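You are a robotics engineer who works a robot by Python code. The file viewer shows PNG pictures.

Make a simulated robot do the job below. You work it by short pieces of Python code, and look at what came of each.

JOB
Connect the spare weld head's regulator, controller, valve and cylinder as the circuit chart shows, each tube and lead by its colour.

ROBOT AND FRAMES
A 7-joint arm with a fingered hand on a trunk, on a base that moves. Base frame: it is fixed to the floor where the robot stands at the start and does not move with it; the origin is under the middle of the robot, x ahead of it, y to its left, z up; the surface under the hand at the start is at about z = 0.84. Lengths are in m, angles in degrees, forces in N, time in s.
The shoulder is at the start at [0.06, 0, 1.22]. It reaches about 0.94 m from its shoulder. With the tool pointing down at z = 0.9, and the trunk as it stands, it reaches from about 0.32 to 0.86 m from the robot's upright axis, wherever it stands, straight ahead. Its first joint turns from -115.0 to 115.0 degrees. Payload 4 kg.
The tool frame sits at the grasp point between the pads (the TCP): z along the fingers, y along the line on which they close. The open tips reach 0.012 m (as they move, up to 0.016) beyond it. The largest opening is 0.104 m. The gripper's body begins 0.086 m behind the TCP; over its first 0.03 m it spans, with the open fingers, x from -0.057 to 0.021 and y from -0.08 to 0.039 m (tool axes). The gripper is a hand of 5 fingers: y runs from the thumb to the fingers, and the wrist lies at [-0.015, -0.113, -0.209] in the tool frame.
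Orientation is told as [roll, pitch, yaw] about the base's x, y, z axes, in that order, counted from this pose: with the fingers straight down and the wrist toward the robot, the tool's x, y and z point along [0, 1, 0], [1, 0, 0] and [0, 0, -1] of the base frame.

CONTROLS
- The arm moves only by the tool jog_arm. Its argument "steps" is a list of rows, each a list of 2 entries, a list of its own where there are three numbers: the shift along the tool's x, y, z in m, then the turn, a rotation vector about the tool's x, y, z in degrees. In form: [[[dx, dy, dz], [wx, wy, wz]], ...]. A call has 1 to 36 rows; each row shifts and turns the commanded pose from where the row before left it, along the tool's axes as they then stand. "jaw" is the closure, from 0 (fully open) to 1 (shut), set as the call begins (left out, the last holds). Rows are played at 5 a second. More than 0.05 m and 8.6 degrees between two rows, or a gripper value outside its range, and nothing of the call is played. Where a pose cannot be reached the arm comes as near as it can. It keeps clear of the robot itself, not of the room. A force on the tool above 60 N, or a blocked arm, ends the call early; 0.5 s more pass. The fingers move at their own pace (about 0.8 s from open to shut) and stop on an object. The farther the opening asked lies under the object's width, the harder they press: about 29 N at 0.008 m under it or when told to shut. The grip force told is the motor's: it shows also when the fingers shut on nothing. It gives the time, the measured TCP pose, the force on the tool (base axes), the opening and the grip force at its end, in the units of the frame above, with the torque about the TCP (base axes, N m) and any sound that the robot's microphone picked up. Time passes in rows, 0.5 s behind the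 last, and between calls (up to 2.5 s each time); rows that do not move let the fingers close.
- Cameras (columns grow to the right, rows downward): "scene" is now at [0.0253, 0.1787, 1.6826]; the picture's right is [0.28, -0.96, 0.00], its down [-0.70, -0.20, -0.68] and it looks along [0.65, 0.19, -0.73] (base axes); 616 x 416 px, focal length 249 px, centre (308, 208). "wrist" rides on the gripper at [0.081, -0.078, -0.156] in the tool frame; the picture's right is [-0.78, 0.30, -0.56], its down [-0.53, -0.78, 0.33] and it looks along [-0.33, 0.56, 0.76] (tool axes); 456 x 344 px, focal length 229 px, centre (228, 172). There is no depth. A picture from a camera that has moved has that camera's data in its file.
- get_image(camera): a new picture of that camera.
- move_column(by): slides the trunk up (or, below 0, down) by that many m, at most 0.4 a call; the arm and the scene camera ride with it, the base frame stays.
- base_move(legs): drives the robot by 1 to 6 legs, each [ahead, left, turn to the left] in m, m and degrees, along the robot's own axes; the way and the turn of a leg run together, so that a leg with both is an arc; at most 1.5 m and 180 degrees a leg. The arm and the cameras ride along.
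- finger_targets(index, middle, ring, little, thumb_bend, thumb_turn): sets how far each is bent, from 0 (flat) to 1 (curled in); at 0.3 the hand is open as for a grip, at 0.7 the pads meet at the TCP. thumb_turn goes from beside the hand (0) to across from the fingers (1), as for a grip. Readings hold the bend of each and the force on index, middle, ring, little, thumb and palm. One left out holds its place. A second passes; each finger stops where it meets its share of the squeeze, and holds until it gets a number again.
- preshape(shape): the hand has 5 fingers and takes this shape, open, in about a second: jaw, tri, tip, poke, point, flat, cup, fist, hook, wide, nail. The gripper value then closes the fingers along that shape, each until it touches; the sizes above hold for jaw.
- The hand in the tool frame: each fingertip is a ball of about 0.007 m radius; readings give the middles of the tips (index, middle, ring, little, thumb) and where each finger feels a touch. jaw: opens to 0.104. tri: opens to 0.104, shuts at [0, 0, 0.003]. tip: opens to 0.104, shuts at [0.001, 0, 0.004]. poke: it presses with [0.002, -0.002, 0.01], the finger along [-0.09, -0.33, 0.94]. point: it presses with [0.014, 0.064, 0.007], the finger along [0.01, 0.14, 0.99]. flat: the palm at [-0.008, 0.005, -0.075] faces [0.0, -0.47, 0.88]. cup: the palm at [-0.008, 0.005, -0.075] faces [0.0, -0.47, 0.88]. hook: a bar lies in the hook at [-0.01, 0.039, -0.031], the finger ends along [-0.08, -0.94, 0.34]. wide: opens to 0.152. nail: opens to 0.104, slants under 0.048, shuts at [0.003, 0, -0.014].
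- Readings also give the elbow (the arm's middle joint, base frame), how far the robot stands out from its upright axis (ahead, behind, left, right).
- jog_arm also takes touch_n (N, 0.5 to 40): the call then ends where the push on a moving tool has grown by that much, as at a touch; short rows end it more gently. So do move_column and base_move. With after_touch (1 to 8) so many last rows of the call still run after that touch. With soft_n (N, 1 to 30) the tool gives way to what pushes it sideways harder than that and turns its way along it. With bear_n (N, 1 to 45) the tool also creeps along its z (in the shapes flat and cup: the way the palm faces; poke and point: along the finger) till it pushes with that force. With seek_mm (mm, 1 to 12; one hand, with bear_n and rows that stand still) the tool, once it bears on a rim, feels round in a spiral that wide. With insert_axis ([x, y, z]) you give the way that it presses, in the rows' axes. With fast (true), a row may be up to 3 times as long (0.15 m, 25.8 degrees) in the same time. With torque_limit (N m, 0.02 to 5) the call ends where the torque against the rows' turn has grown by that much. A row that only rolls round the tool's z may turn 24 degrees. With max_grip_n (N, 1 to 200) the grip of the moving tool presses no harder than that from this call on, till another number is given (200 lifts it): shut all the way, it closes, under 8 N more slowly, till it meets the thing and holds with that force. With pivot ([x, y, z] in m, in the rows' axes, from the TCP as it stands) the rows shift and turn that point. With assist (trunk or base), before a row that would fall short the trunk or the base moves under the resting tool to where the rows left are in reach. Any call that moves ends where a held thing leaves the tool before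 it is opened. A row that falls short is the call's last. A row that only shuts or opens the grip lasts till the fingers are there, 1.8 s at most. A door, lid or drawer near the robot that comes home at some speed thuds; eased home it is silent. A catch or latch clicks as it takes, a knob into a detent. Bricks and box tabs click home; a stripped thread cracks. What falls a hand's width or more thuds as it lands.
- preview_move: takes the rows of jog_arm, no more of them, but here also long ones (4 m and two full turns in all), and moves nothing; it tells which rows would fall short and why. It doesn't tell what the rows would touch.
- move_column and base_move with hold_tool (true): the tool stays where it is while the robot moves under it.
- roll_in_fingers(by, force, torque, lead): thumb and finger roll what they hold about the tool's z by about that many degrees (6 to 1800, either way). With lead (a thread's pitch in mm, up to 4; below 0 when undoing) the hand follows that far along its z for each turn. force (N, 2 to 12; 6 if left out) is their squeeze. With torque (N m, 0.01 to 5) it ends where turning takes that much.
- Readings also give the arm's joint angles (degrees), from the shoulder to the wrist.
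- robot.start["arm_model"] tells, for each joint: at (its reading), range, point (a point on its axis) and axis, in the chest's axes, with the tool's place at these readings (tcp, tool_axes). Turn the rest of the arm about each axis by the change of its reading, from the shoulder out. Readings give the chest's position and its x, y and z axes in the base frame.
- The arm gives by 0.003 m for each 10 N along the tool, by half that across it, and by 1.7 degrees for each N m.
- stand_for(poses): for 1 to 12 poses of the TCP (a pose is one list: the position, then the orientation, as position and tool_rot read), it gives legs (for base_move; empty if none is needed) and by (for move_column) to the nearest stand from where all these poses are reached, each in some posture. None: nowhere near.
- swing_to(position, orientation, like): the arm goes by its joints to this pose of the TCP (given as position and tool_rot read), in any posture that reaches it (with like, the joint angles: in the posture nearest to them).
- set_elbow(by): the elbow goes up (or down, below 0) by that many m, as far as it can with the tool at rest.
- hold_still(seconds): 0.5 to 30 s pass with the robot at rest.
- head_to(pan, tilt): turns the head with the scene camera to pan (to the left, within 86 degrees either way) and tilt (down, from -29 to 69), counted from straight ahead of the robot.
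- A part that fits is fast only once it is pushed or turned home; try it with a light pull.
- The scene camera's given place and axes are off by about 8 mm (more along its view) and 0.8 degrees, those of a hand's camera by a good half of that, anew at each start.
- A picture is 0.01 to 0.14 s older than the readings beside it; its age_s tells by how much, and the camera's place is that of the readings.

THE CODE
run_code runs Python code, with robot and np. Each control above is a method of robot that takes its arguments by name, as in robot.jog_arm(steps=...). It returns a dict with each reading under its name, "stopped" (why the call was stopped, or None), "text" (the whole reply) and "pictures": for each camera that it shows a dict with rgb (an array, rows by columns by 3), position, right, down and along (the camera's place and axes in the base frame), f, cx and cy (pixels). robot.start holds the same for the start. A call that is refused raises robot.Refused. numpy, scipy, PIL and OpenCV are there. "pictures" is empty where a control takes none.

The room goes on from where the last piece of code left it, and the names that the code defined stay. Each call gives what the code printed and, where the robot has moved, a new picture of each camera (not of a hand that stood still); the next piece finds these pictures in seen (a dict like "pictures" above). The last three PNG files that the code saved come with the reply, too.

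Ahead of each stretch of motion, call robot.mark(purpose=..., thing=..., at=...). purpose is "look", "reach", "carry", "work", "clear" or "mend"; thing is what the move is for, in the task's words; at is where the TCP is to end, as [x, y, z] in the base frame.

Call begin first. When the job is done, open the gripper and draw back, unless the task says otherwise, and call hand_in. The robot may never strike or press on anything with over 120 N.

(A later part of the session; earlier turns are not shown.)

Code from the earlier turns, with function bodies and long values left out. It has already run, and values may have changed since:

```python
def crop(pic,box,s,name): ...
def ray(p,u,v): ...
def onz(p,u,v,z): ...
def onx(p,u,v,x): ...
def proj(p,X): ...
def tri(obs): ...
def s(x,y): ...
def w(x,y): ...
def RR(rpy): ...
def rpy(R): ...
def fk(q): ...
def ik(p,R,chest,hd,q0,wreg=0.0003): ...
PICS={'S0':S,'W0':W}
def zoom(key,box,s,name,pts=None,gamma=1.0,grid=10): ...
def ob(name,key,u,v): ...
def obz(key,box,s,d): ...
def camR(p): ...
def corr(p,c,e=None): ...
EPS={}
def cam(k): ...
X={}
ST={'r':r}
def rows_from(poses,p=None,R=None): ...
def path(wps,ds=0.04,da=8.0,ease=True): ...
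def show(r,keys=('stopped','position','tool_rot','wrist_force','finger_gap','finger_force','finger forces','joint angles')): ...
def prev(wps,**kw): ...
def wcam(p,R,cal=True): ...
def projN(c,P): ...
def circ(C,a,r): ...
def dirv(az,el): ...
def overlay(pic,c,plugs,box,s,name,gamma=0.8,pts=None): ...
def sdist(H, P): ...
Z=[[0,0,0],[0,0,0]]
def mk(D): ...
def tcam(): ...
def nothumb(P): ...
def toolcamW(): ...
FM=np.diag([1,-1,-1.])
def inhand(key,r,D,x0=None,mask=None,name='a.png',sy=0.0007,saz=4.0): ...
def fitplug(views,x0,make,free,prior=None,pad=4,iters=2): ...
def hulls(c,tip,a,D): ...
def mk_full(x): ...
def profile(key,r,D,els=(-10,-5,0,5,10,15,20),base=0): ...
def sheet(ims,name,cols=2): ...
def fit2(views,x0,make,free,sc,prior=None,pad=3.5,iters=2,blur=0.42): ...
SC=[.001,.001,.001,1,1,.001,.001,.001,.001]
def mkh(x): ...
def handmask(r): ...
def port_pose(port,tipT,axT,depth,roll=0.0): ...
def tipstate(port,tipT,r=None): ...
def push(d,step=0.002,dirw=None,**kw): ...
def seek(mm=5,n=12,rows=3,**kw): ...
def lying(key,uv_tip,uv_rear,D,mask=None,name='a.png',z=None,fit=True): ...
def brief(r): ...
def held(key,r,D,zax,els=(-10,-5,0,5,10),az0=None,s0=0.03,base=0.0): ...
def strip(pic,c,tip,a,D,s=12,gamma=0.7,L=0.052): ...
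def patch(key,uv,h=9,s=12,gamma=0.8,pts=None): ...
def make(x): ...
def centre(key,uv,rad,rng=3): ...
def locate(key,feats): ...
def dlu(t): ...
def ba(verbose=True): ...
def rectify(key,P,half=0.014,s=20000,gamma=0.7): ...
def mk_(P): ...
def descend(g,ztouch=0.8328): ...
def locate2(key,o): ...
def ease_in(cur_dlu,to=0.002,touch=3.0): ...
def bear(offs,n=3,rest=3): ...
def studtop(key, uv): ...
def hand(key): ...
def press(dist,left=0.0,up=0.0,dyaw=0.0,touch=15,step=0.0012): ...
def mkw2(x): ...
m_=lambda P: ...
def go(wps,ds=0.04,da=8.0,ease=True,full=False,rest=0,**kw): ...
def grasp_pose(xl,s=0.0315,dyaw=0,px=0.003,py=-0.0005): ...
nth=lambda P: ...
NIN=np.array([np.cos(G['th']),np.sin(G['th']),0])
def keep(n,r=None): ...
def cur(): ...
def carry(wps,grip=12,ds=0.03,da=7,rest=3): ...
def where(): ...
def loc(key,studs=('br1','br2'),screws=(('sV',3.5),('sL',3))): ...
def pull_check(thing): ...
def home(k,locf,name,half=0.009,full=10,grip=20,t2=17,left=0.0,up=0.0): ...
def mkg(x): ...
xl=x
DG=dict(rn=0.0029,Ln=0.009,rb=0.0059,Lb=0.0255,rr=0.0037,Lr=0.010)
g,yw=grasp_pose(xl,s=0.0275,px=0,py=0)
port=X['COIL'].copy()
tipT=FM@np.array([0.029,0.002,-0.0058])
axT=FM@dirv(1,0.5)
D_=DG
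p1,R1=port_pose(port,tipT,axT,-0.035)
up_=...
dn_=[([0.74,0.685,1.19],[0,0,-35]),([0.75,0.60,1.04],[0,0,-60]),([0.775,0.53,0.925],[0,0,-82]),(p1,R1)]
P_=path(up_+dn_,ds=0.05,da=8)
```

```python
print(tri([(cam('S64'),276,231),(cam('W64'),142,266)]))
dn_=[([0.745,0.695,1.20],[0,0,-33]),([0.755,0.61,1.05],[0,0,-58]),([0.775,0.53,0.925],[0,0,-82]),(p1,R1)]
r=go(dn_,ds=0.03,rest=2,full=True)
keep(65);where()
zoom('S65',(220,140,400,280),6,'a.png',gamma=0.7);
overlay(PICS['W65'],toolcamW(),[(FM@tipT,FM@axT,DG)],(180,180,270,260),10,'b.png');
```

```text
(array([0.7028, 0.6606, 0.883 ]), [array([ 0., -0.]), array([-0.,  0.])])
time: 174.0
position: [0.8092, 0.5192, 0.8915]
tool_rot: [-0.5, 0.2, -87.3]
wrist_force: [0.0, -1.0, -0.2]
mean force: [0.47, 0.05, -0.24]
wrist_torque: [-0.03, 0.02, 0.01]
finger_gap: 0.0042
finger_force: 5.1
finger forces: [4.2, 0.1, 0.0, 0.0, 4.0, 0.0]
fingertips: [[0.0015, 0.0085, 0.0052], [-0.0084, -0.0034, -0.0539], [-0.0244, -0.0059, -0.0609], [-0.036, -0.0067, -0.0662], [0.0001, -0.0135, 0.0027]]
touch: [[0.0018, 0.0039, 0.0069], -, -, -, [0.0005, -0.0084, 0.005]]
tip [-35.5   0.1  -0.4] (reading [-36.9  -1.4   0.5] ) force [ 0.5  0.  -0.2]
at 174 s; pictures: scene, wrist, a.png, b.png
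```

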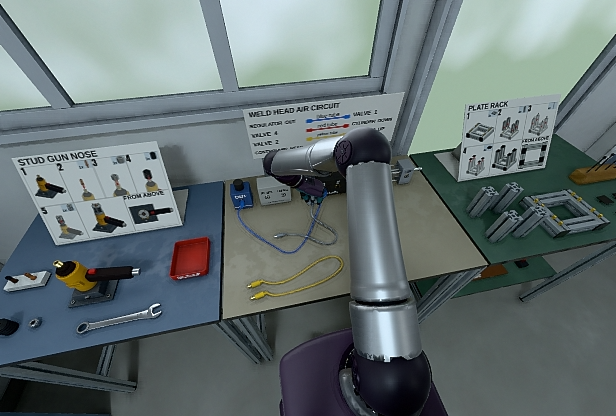

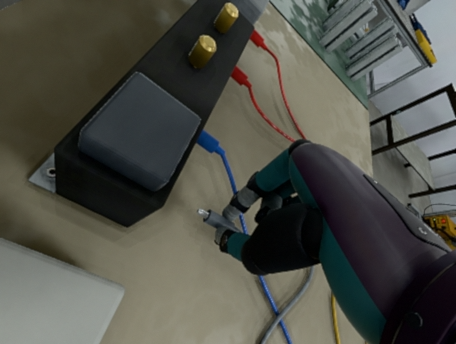

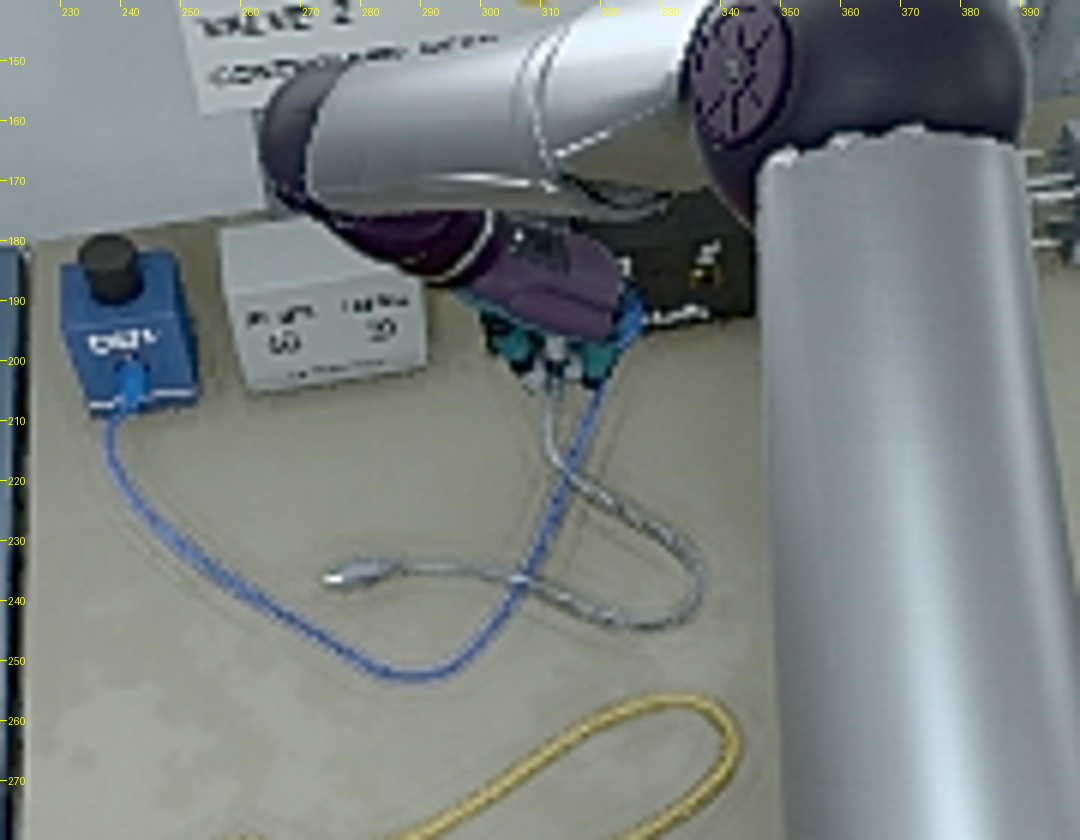

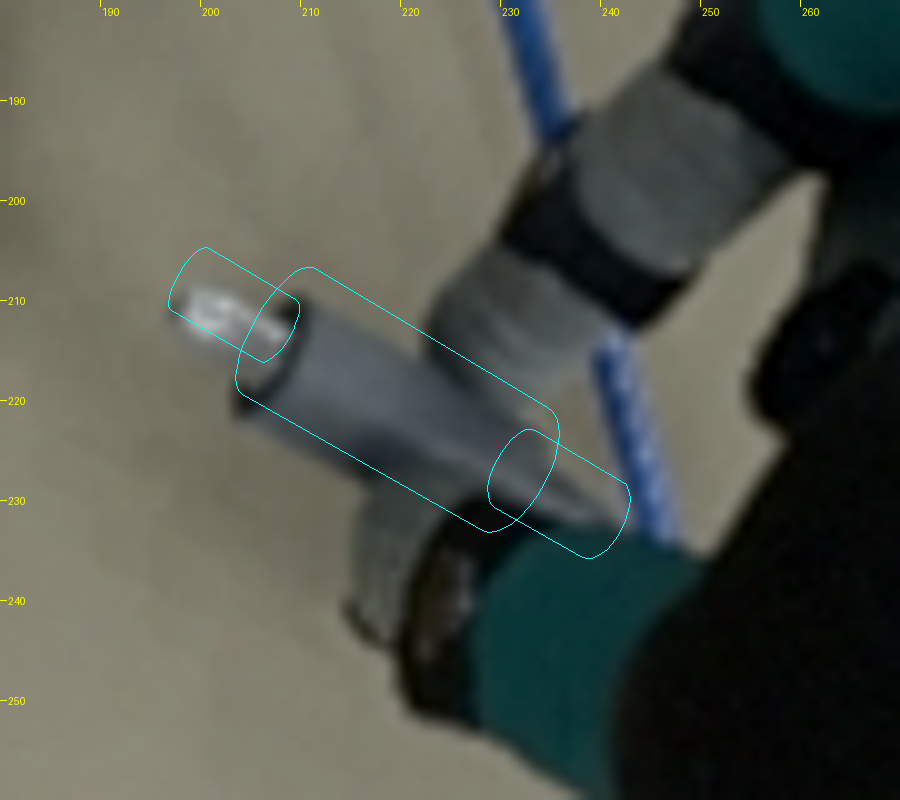

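```python
c=toolcamW()
mg=lambda P:(P[:,0]+0.55*(P[:,1]-216)<221)
def mkH(D,xm):
    def make(x): a=dirv(x[3],x[4]);return np.array([xm,x[1],x[2]])+a*x[0],a,D
    return make
ims=[]
for k in('W63','W64','W65'):
    x,cst=fit2([(PICS[k],c,mg)],[0.028,0.003,-0.0064,3,0],mkH(DG,0.001),[0,1,3],SC);print(k,x,mkH(DG,0.001)(x)[0],cst)
    ims.append(strip(PICS[k],c,*mkH(DG,0.001)(x),s=12,gamma=0.6))
for k in('W63','W65'): ims.append(zoom(k,(190,195,250,245),12,None,gamma=0.6))
sheet(ims[:3],'a.png',1);sheet(ims[3:],'b.png',2)
loc('W65',screws=());where()
```

```text
W63 [ 0.0257  0.002  -0.0064  5.7253  0.    ] [ 0.0266  0.0046 -0.0064] 705.4627557574339
W64 [ 0.0254  0.0044 -0.0064 -0.2554  0.    ] [ 0.0264  0.0043 -0.0064] 1396.5485476573415
W65 [ 0.0274  0.0025 -0.0064  3.4222  0.    ] [ 0.0284  0.0042 -0.0064] 796.4930359728542
['br1'] W65 shift [ 0.3  0.3 -0.3] [ 0.05 -0.02  0.04] TCP [0.8118 0.5219 0.8898] [ -0.5   0.1 -87.2] [array([-0.4,  0.1])]
tip [-34.2   1.2  -1.2] (reading [-36.9  -1.4   0.5] ) force [ 0.5  0.  -0.2]
at 174 s; pictures: a.png, b.png
```

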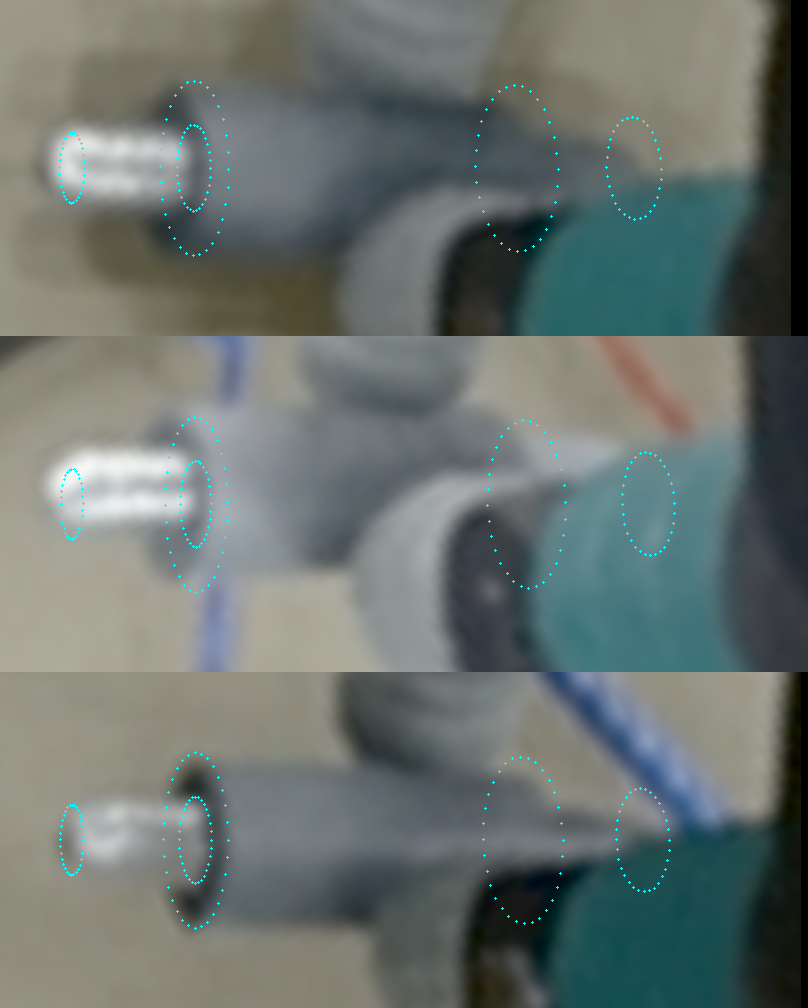

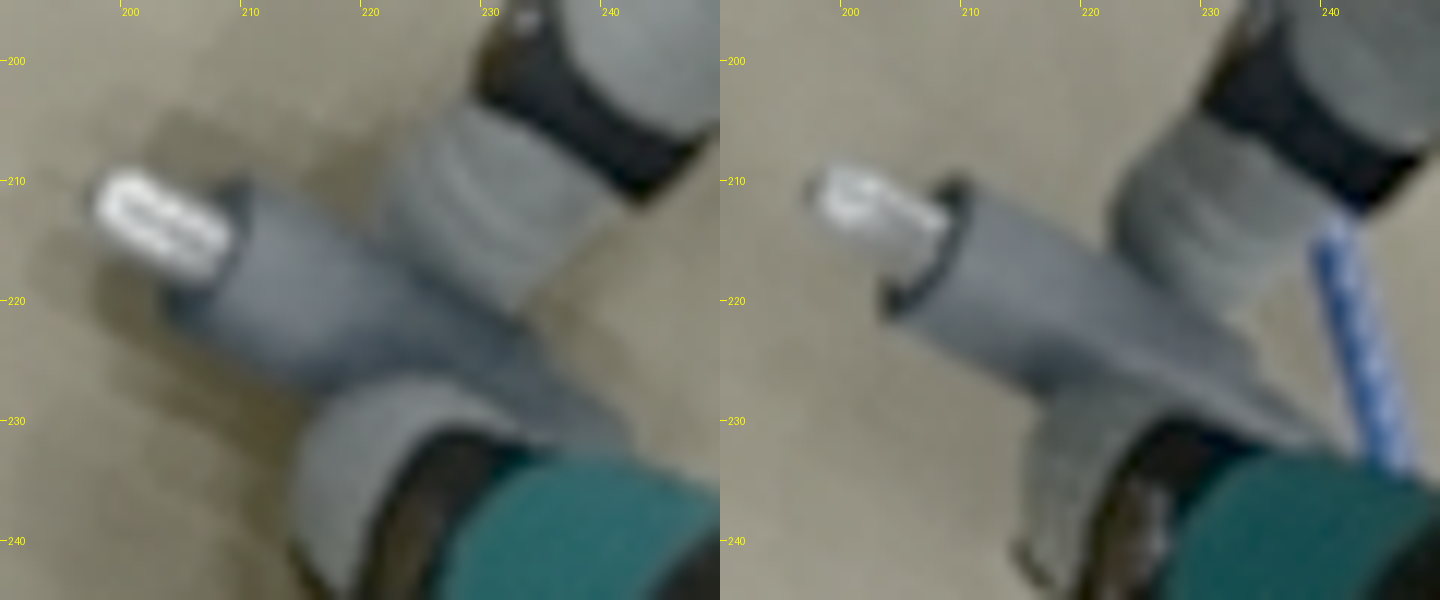

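```python
import inspect
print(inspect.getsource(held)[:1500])
tipT=FM@np.array([0.0286,0.0042,-0.0066]); axT=FM@dirv(3.5,0)
print(tipT,axT)
print(ST['r']['text'])
d=where();print(d)
zoom('W65',(0,0,456,344),2.5,'a.png',gamma=0.8,grid=50)
```

```text
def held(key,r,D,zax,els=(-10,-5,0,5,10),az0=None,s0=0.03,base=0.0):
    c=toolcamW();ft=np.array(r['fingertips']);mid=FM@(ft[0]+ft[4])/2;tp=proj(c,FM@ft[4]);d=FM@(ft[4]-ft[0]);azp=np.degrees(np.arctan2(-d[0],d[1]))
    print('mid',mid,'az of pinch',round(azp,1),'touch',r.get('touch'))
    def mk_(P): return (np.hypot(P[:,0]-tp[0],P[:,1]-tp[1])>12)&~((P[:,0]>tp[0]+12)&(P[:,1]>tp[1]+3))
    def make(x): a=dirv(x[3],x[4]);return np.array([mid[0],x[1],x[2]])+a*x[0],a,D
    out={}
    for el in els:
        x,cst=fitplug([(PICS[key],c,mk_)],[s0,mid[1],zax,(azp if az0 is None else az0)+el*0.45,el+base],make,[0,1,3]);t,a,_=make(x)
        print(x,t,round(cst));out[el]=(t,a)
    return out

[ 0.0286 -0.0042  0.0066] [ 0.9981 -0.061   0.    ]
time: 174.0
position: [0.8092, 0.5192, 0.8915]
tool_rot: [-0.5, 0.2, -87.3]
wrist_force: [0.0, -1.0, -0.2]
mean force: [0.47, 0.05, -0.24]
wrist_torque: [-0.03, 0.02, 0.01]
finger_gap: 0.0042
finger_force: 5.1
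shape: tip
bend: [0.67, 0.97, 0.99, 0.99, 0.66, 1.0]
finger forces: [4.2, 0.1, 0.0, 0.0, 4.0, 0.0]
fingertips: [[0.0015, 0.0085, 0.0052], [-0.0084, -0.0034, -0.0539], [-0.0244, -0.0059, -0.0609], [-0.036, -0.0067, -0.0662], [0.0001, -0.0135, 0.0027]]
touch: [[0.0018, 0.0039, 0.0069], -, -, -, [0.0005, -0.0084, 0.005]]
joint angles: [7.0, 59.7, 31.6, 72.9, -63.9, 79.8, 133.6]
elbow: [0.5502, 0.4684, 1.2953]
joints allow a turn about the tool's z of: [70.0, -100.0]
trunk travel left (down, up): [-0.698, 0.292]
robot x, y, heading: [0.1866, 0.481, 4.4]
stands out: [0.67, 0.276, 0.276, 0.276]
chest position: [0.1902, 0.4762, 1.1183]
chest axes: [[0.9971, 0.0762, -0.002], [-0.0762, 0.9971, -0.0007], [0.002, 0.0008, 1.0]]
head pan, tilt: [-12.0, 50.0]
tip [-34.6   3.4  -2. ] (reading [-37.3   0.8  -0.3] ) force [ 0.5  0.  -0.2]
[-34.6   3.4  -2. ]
at 174 s; pictures: a.png
```

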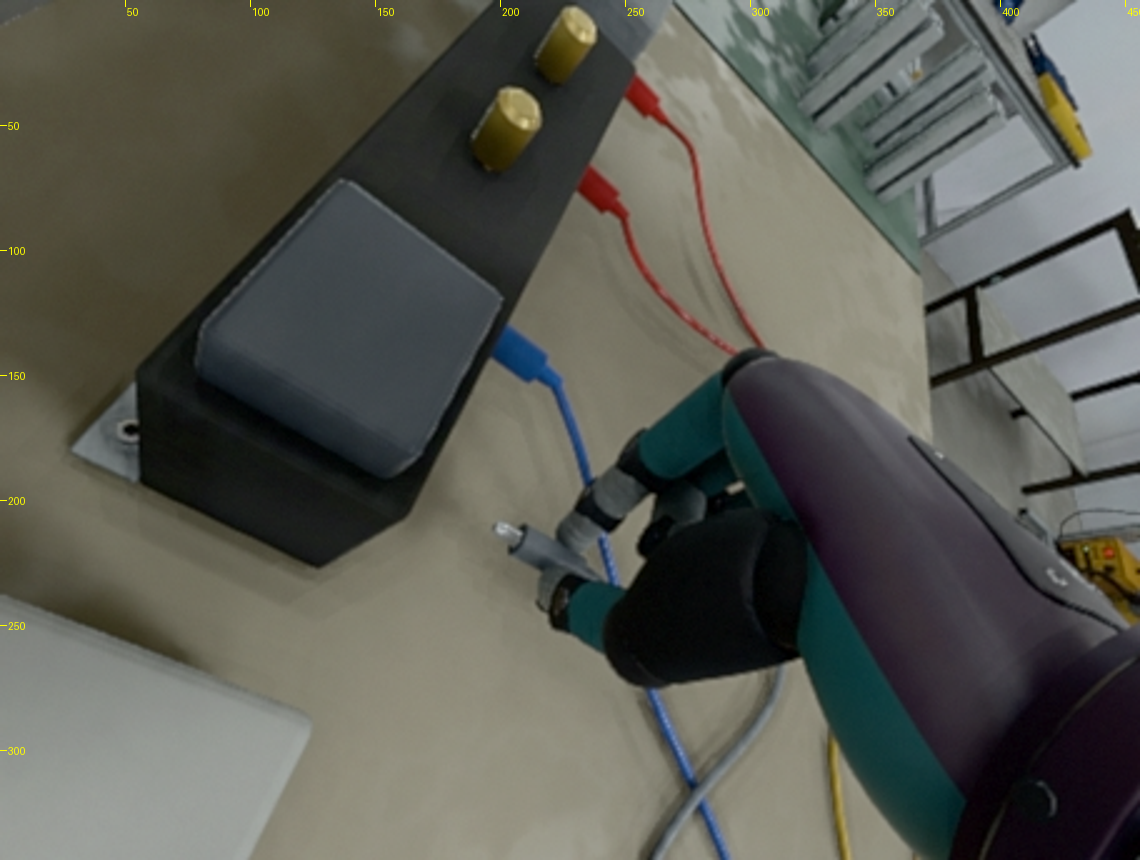

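```python
p_,R_=port_pose(port,tipT,axT,-0.008);print(p_,rpy(R_))
robot.mark(purpose="carry",thing="grey lead's plug to VALVE COIL",at=[float(a) for a in port_pose(port,tipT,axT,0.008)[0]])
r=go([(p_,R_)],ds=0.012,da=4,rest=1,full=True)
keep(66);loc('W66',screws=());d=where()
ims=[overlay(PICS['W66'],toolcamW(),[(FM@tipT,FM@axT,D_)],(180,180,260,250),9,None)]
sheet(ims,'a.png')
```

```text
[0.8382 0.5215 0.8916] [  0.       0.     -89.6557]
time: 175.1
position: [0.8368, 0.5186, 0.8925]
tool_rot: [-0.2, 0.0, -89.6]
wrist_force: [-0.4, -1.2, -0.2]
wrist_torque: [0.0, 0.04, -0.03]
finger_gap: 0.0042
finger_force: 4.5
finger forces: [4.1, 0.0, 0.0, 0.0, 4.1, 0.0]
fingertips: [[0.0015, 0.0085, 0.0052], [-0.0084, -0.0034, -0.0539], [-0.0244, -0.0059, -0.0609], [-0.036, -0.0067, -0.0662], [0.0001, -0.0135, 0.0027]]
touch: [[0.0004, 0.0034, 0.0075], -, -, -, [-0.0007, -0.0083, 0.0067]]
['br1', 'br2'] W66 shift [ 0.8  0.4 -0.8] [ 0.11 -0.06  0.07] TCP [0.8377 0.5197 0.8908] [ -0.1  -0.  -89.5] [array([-0.8, -0. ]), array([-0.1,  0.2])]
tip [-8.7 -1.7 -0.8] (reading [-9.6 -2.8  0.8] ) force [-0.5 -1.2 -0.2]
at 175 s; pictures: scene, wrist, a.png
```

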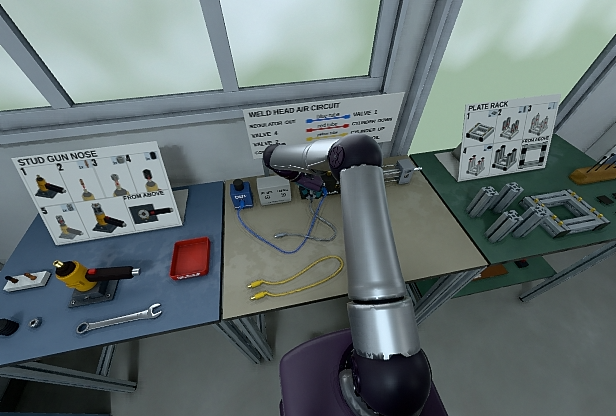

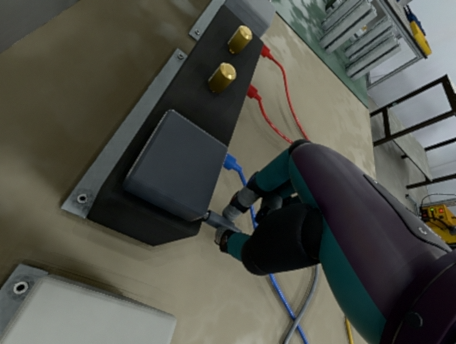

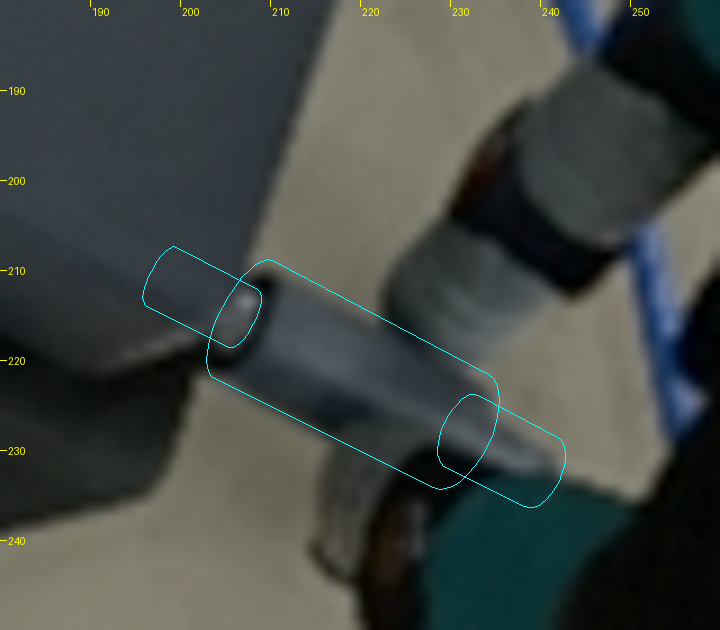

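```python
r=ease_in(d,to=0.003,touch=3.0)
keep(67);loc('W67',screws=());d=where()
ims=[overlay(PICS['W67'],toolcamW(),[(FM@tipT,FM@axT,D_)],(180,180,260,250),9,None)]
sheet(ims,'a.png')
```

```text
time: 177.5
position: [0.8471, 0.521, 0.8936]
tool_rot: [-0.3, -0.1, -89.6]
wrist_force: [-1.6, -1.3, 0.9]
mean force: [-2.92, -1.04, 0.22]
wrist_torque: [-0.01, 0.02, -0.04]
finger_gap: 0.0041
finger_force: 4.9
finger forces: [4.4, 0.1, 0.1, 0.1, 3.4, 0.0]
fingertips: [[0.0022, 0.007, 0.0036], [-0.0084, -0.0034, -0.0539], [-0.0244, -0.0059, -0.0609], [-0.036, -0.0067, -0.0662], [-0.0001, -0.0124, 0.003]]
touch: [[0.002, 0.0029, 0.0054], -, -, -, [0.0, -0.0071, 0.0062]]
['br1', 'br2'] W67 shift [ 0.4  0.3 -0.7] [ 0.11 -0.04  0.02] TCP [0.8488 0.5227 0.8916] [ -0.2  -0.1 -89.5] [array([-0.6, -0.1]), array([-0. ,  0.4])]
tip [ 2.6  0.5 -0.1] (reading [ 0.8 -1.1  1.8] ) force [-3.  -0.8  0.2]
at 178 s; pictures: scene, wrist, a.png
```

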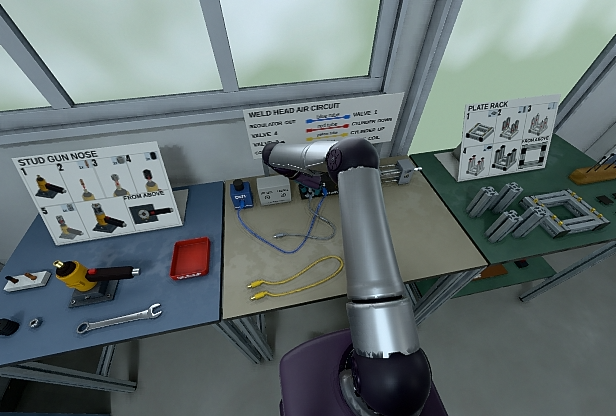

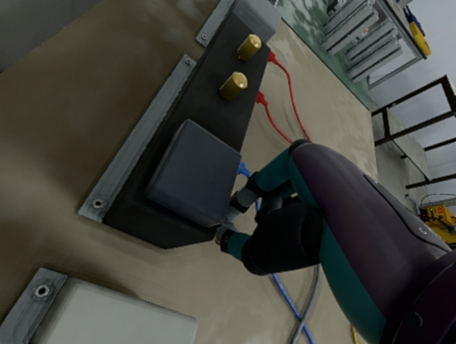

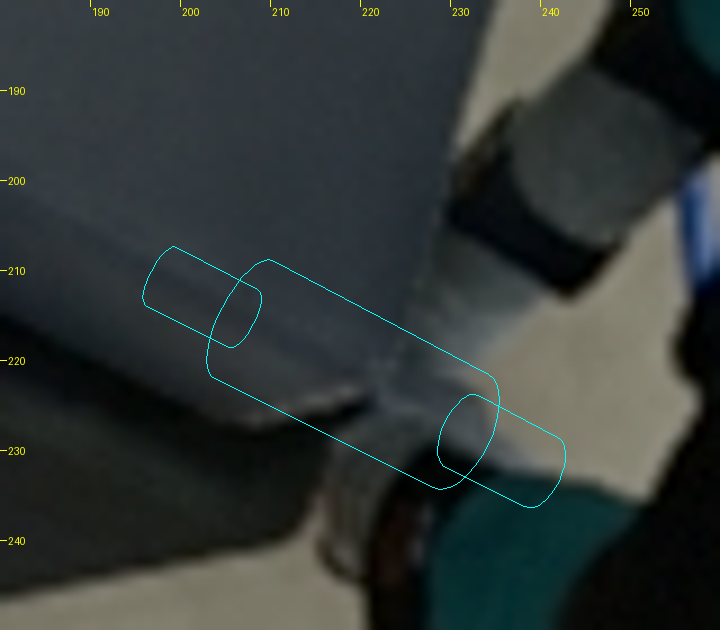

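```python
ims=[zoom(k,(205,200,260,250),11,None,gamma=0.6) for k in ('W66','W67')]
ims+=[zoom(k,(295,175,345,220),12,None,gamma=0.6) for k in ('S66','S67')]
sheet(ims,'a.png')
print(r['stopped'])
```

```text
None
at 178 s; pictures: a.png
```

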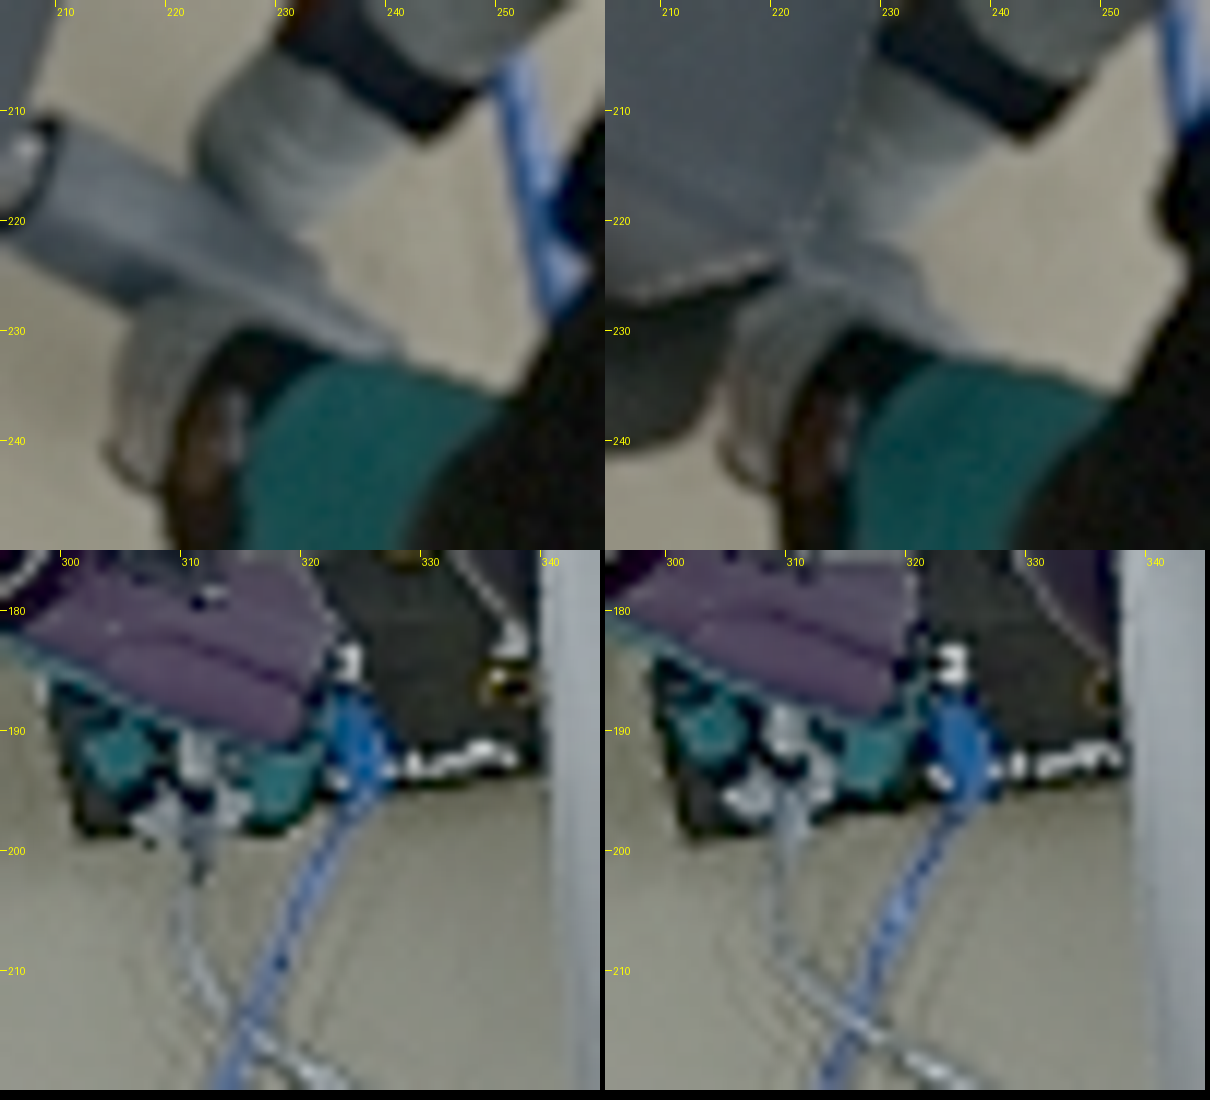

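```python
robot.mark(purpose="work",thing="press the grey lead's plug into VALVE COIL",at=[float(a) for a in port_pose(port,tipT,axT,0.009)[0]])
r=press(0.0036,left=-0.0004,up=-0.0002,touch=4,step=0.001)
keep(68);loc('W68',screws=());d=where()
ims=[zoom(k,(205,200,260,250),11,None,gamma=0.6) for k in ('W67','W68')]
sheet(ims,'a.png')
```

```text
time: 179.4
position: [0.8527, 0.5212, 0.8914]
tool_rot: [-0.1, 0.0, -89.6]
wrist_force: [-0.2, -0.6, -0.2]
mean force: [-0.41, 0.18, 0.49]
wrist_torque: [-0.02, 0.03, 0.01]
finger_gap: 0.0
finger_force: 6.2
finger forces: [0.0, 0.0, 0.0, 0.0, 0.0, 0.0]
fingertips: [[0.0022, 0.0046, 0.005], [-0.009, -0.003, -0.0474], [-0.0252, -0.0072, -0.0541], [-0.0374, -0.0081, -0.0623], [-0.0005, -0.0072, 0.0028]]
['br1', 'br2'] W68 shift [ 0.3  0.5 -0.9] [ 0.12 -0.04  0.01] TCP [0.8533 0.5212 0.8908] [ -0.2  -0.  -89.6] [array([-0.8,  0.2]), array([0.1, 0.2])]
tip [ 7.  -1.3 -0.9] (reading [ 6.4 -1.3 -0.2] ) force [-0.4  0.2  0.5]
at 179 s; pictures: scene, wrist, a.png
```

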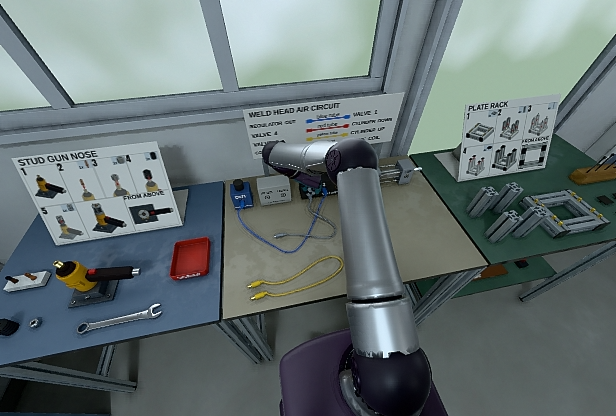

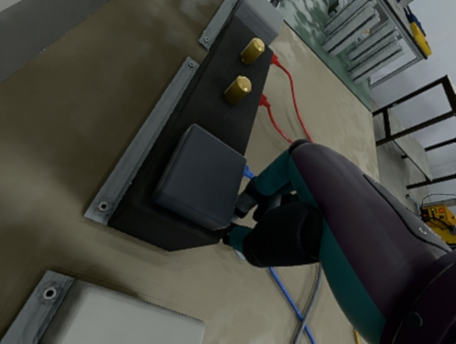

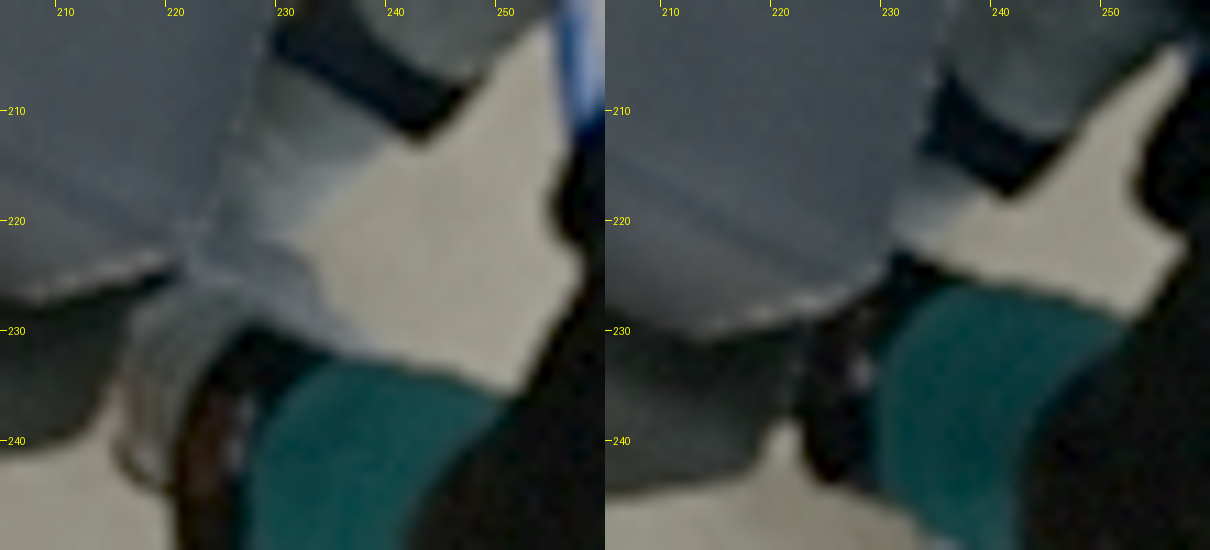

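```python
keep('68b');EPS['W68b']=EPS['W68'] if 'W68' in EPS else None
ims=[zoom(k,(200,190,300,290),6,None,gamma=0.6) for k in ('W67','W68b')]
ims+=[zoom(k,(285,175,345,235),10,None,gamma=0.6) for k in ('S67','S68b')]
sheet(ims,'a.png')
print(r['text'])
```

```text
time: 179.4
position: [0.8527, 0.5212, 0.8914]
tool_rot: [-0.1, 0.0, -89.6]
wrist_force: [-0.2, -0.6, -0.2]
mean force: [-0.41, 0.18, 0.49]
wrist_torque: [-0.02, 0.03, 0.01]
finger_gap: 0.0
finger_force: 6.2
shape: tip
bend: [0.68, 0.93, 0.95, 0.96, 0.7, 1.0]
finger forces: [0.0, 0.0, 0.0, 0.0, 0.0, 0.0]
fingertips: [[0.0022, 0.0046, 0.005], [-0.009, -0.003, -0.0474], [-0.0252, -0.0072, -0.0541], [-0.0374, -0.0081, -0.0623], [-0.0005, -0.0072, 0.0028]]
joint angles: [4.7, 65.4, 31.2, 59.6, -63.8, 84.1, 129.1]
elbow: [0.5669, 0.478, 1.2655]
joints allow a turn about the tool's z of: [50.0, -220.0]
trunk travel left (down, up): [-0.698, 0.292]
robot x, y, heading: [0.1866, 0.481, 4.4]
stands out: [0.715, 0.276, 0.276, 0.276]
chest position: [0.1909, 0.4778, 1.1188]
chest axes: [[0.9971, 0.0762, -0.0022], [-0.0762, 0.9971, -0.0007], [0.0021, 0.0009, 1.0]]
head pan, tilt: [-11.9, 50.0]
at 179 s; pictures: a.png
```

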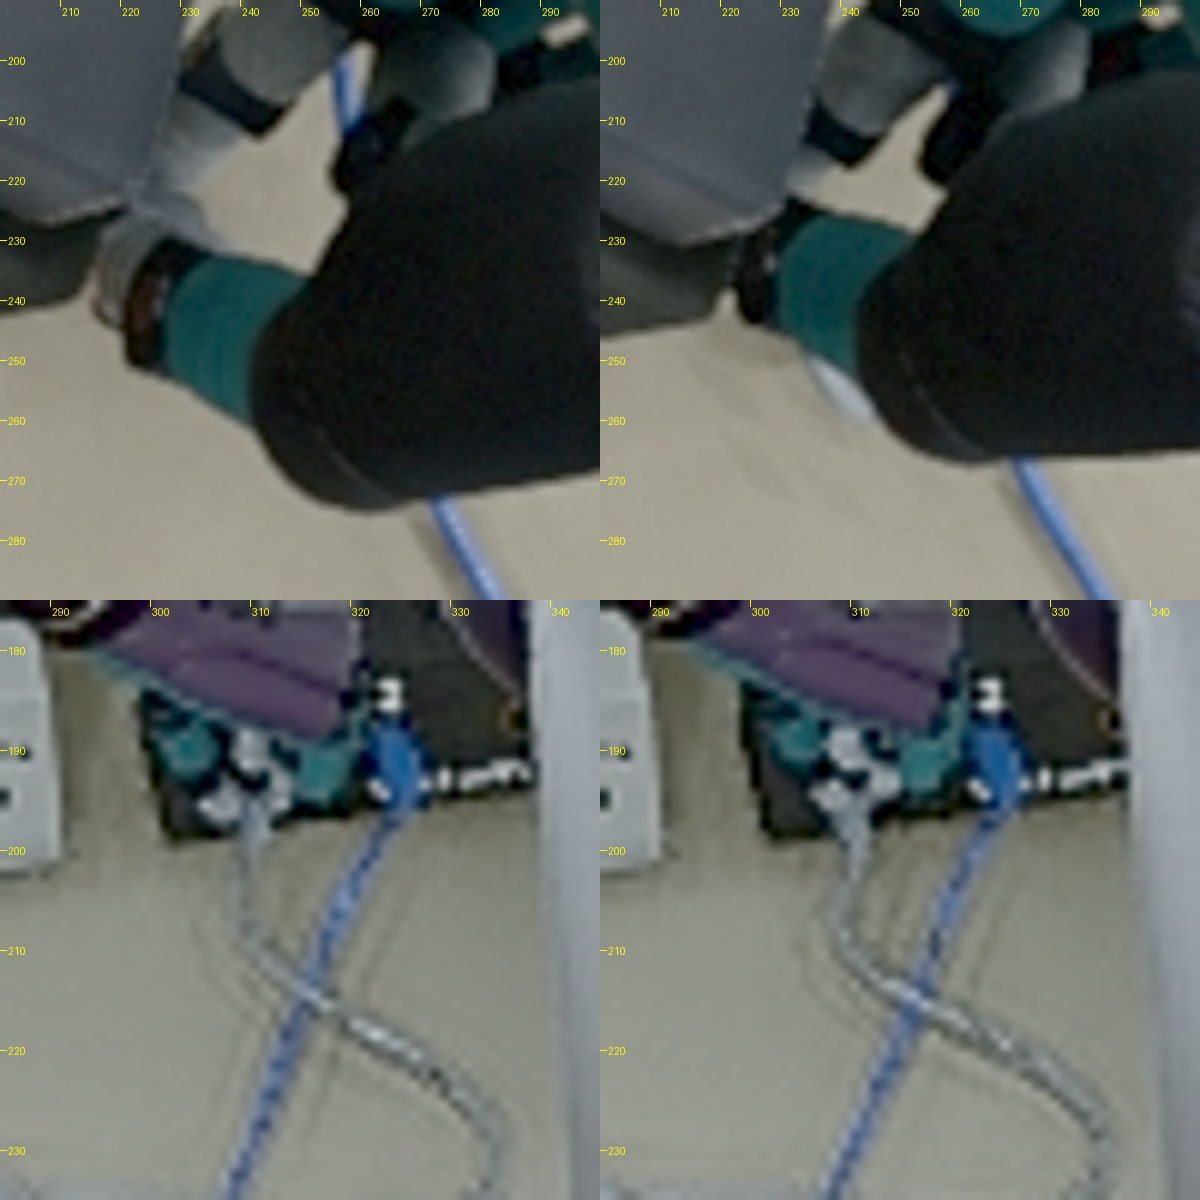

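```python
cS=cam('S68b');cW=cam('W68b')
ims=[]
def hyp(depth,el,az=0):
    a=dirv(3.84+az,el);return (port+a*depth,a,DG)
H=[hyp(0.003,0),hyp(0.003,15),hyp(0.003,30),(np.array([0.868,0.526,0.846]),NIN,DG)]
for h in H:
    ims.append(overlay(PICS['S68b'],cS,[h],(295,183,325,218),12,None,gamma=0.6))
for h in H:
    ims.append(overlay(PICS['W68b'],cW,[h],(195,200,255,270),6,None,gamma=0.6))
sheet(ims,'a.png',cols=4)
ims=[overlay(PICS['S67'],cam('S67'),[hyp(0.0026,0)],(295,183,325,218),20,None,gamma=0.6),zoom('S68',(295,183,325,218),20,None,gamma=0.6)]
sheet(ims,'b.png')
```

```text
at 179 s; pictures: a.png, b.png
```

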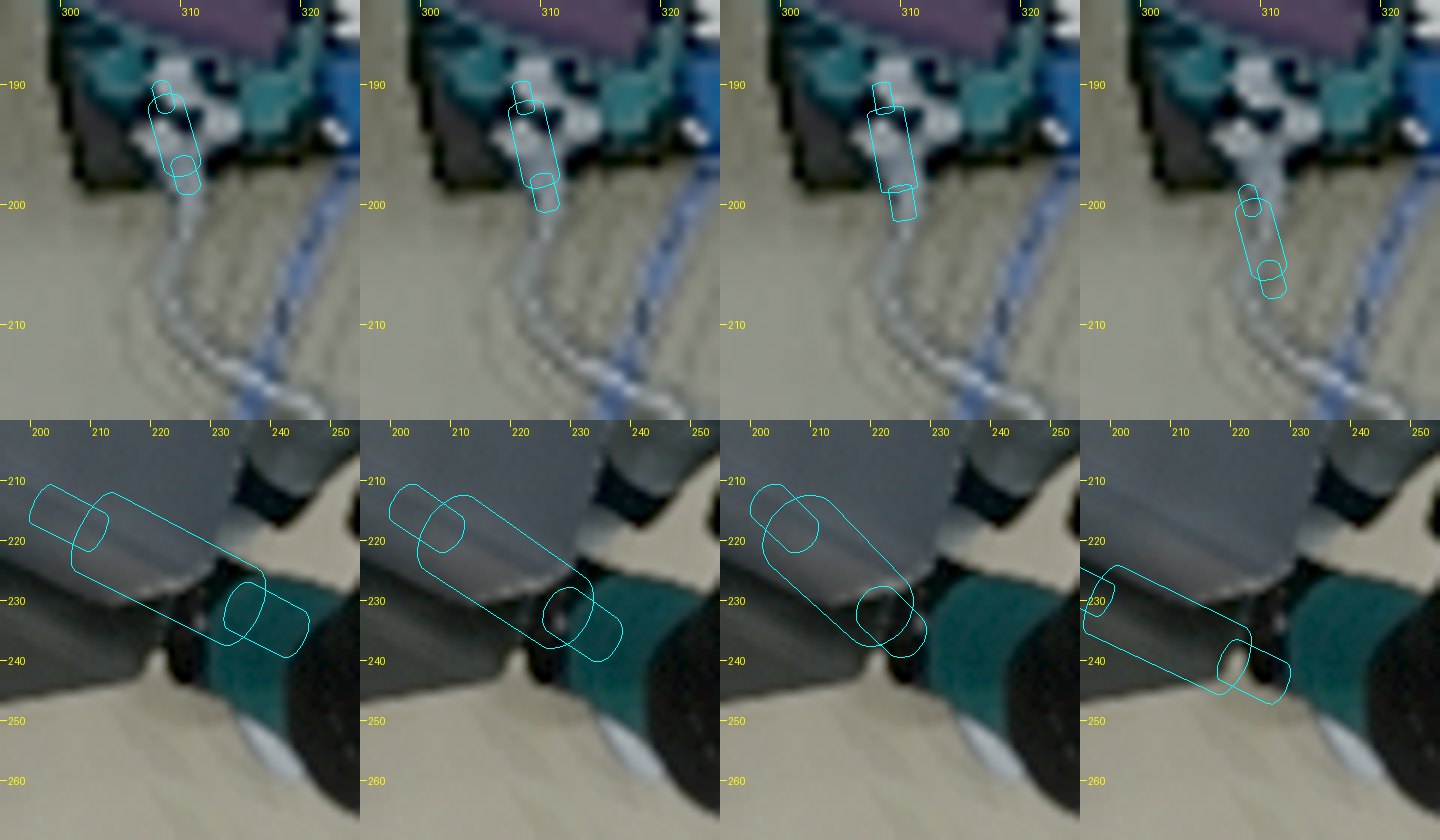

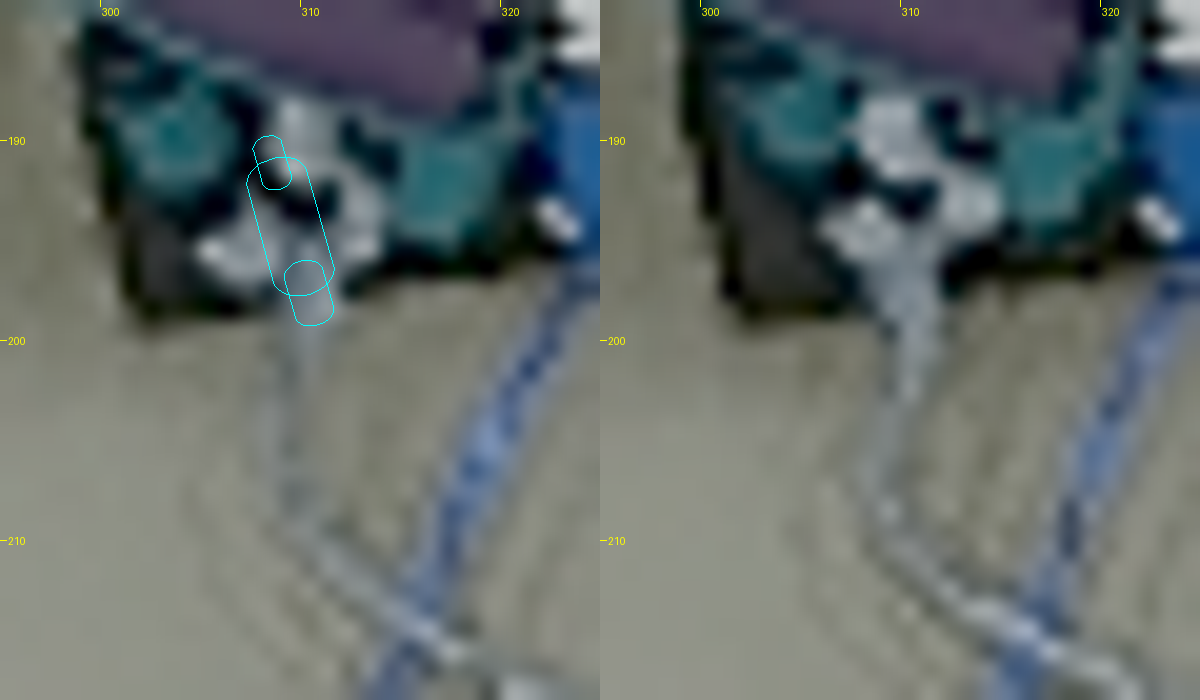

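```python
robot.mark(purpose="mend",thing="grey lead's plug, slipped from the pinch and hanging in VALVE COIL",at=[0.851,0.522,0.877])
r=brief(robot.jog_arm(steps=[Z],jaw=0.76))
keep(69);loc('W69',screws=());d=where()
cS=cam('S69');cW=cam('W69')
ims=[zoom('S69',(295,183,325,218),18,None,gamma=0.6),zoom('W69',(195,195,265,270),8.4,None,gamma=0.6)]
sheet(ims,'a.png')
```

```text
time: 180.6
position: [0.8525, 0.5212, 0.8912]
tool_rot: [-0.1, 0.0, -89.6]
wrist_force: [-0.1, -0.9, 0.0]
mean force: [-0.14, -0.15, 0.53]
wrist_torque: [-0.03, 0.04, 0.0]
finger_gap: 0.024
finger_force: 0.0
finger forces: [0.0, 0.0, 0.1, 0.0, 0.0, 0.0]
fingertips: [[0.0002, 0.0195, 0.0036], [-0.009, -0.003, -0.0474], [-0.0252, -0.0072, -0.0541], [-0.0362, -0.0076, -0.0619], [-0.0001, -0.0205, 0.0033]]
['br1', 'br2'] W69 shift [ 0.4  0.5 -0.9] [ 0.12 -0.04  0.02] TCP [0.8532 0.5212 0.8907] [ -0.2  -0.  -89.6] [array([-0.7,  0.3]), array([-0. ,  0.1])]
tip [ 6.9 -1.3 -1. ] (reading [ 6.2 -1.2 -0.4] ) force [-0.1 -0.1  0.5]
at 181 s; pictures: scene, wrist, a.png
```

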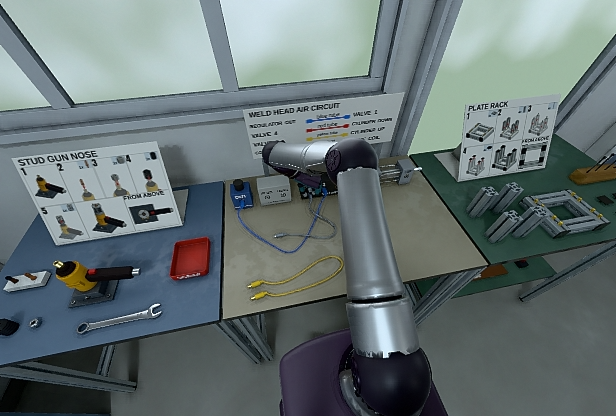

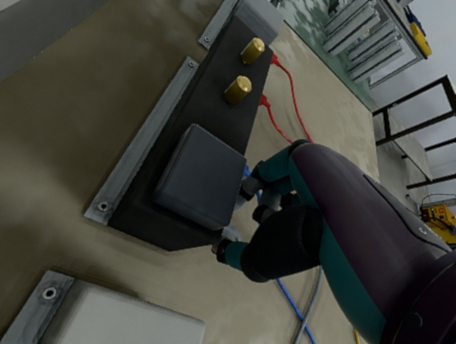

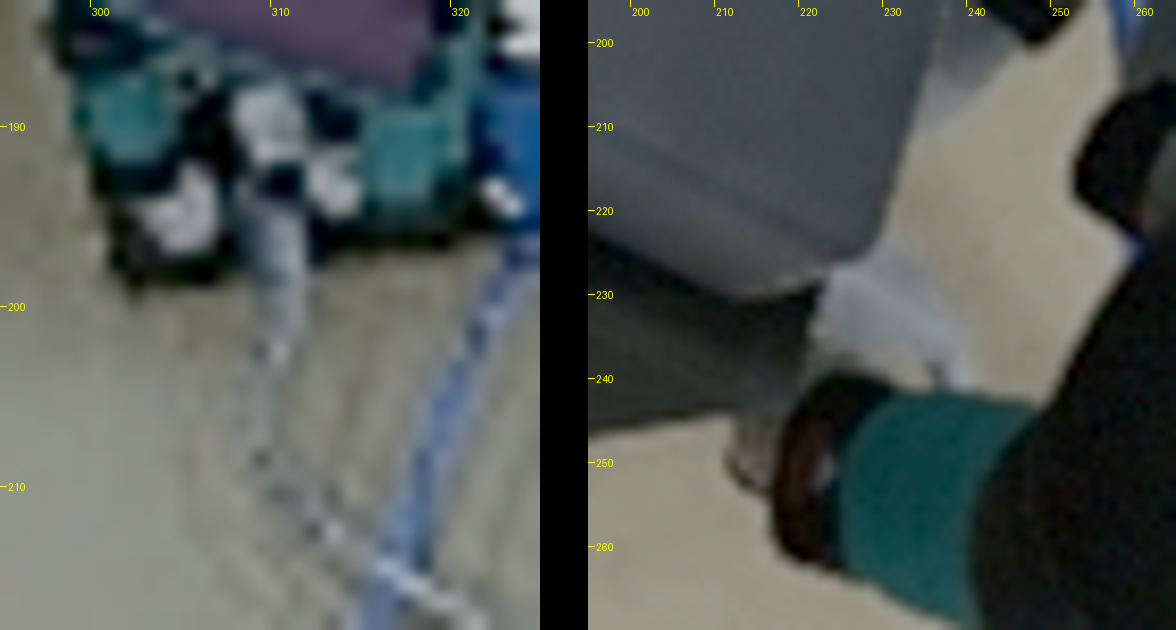

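```python
ims=[]
H=[hyp(0.002,15),hyp(0.001,22),hyp(0.001,28),hyp(-0.002,22)]
for h in H:
    ims.append(overlay(PICS['S69'],cS,[h],(298,185,322,210),15,None,gamma=0.6))
for h in H:
    ims.append(overlay(PICS['W69'],cW,[h],(205,210,245,250),9,None,gamma=0.6))
sheet(ims,'a.png',cols=4)
ims=[zoom('S69',(298,185,322,210),25,None,gamma=0.8,grid=2),zoom('W69',(212,215,247,250),18,None,gamma=0.8,grid=5)]
sheet(ims,'b.png')
```

```text
at 181 s; pictures: a.png, b.png
```

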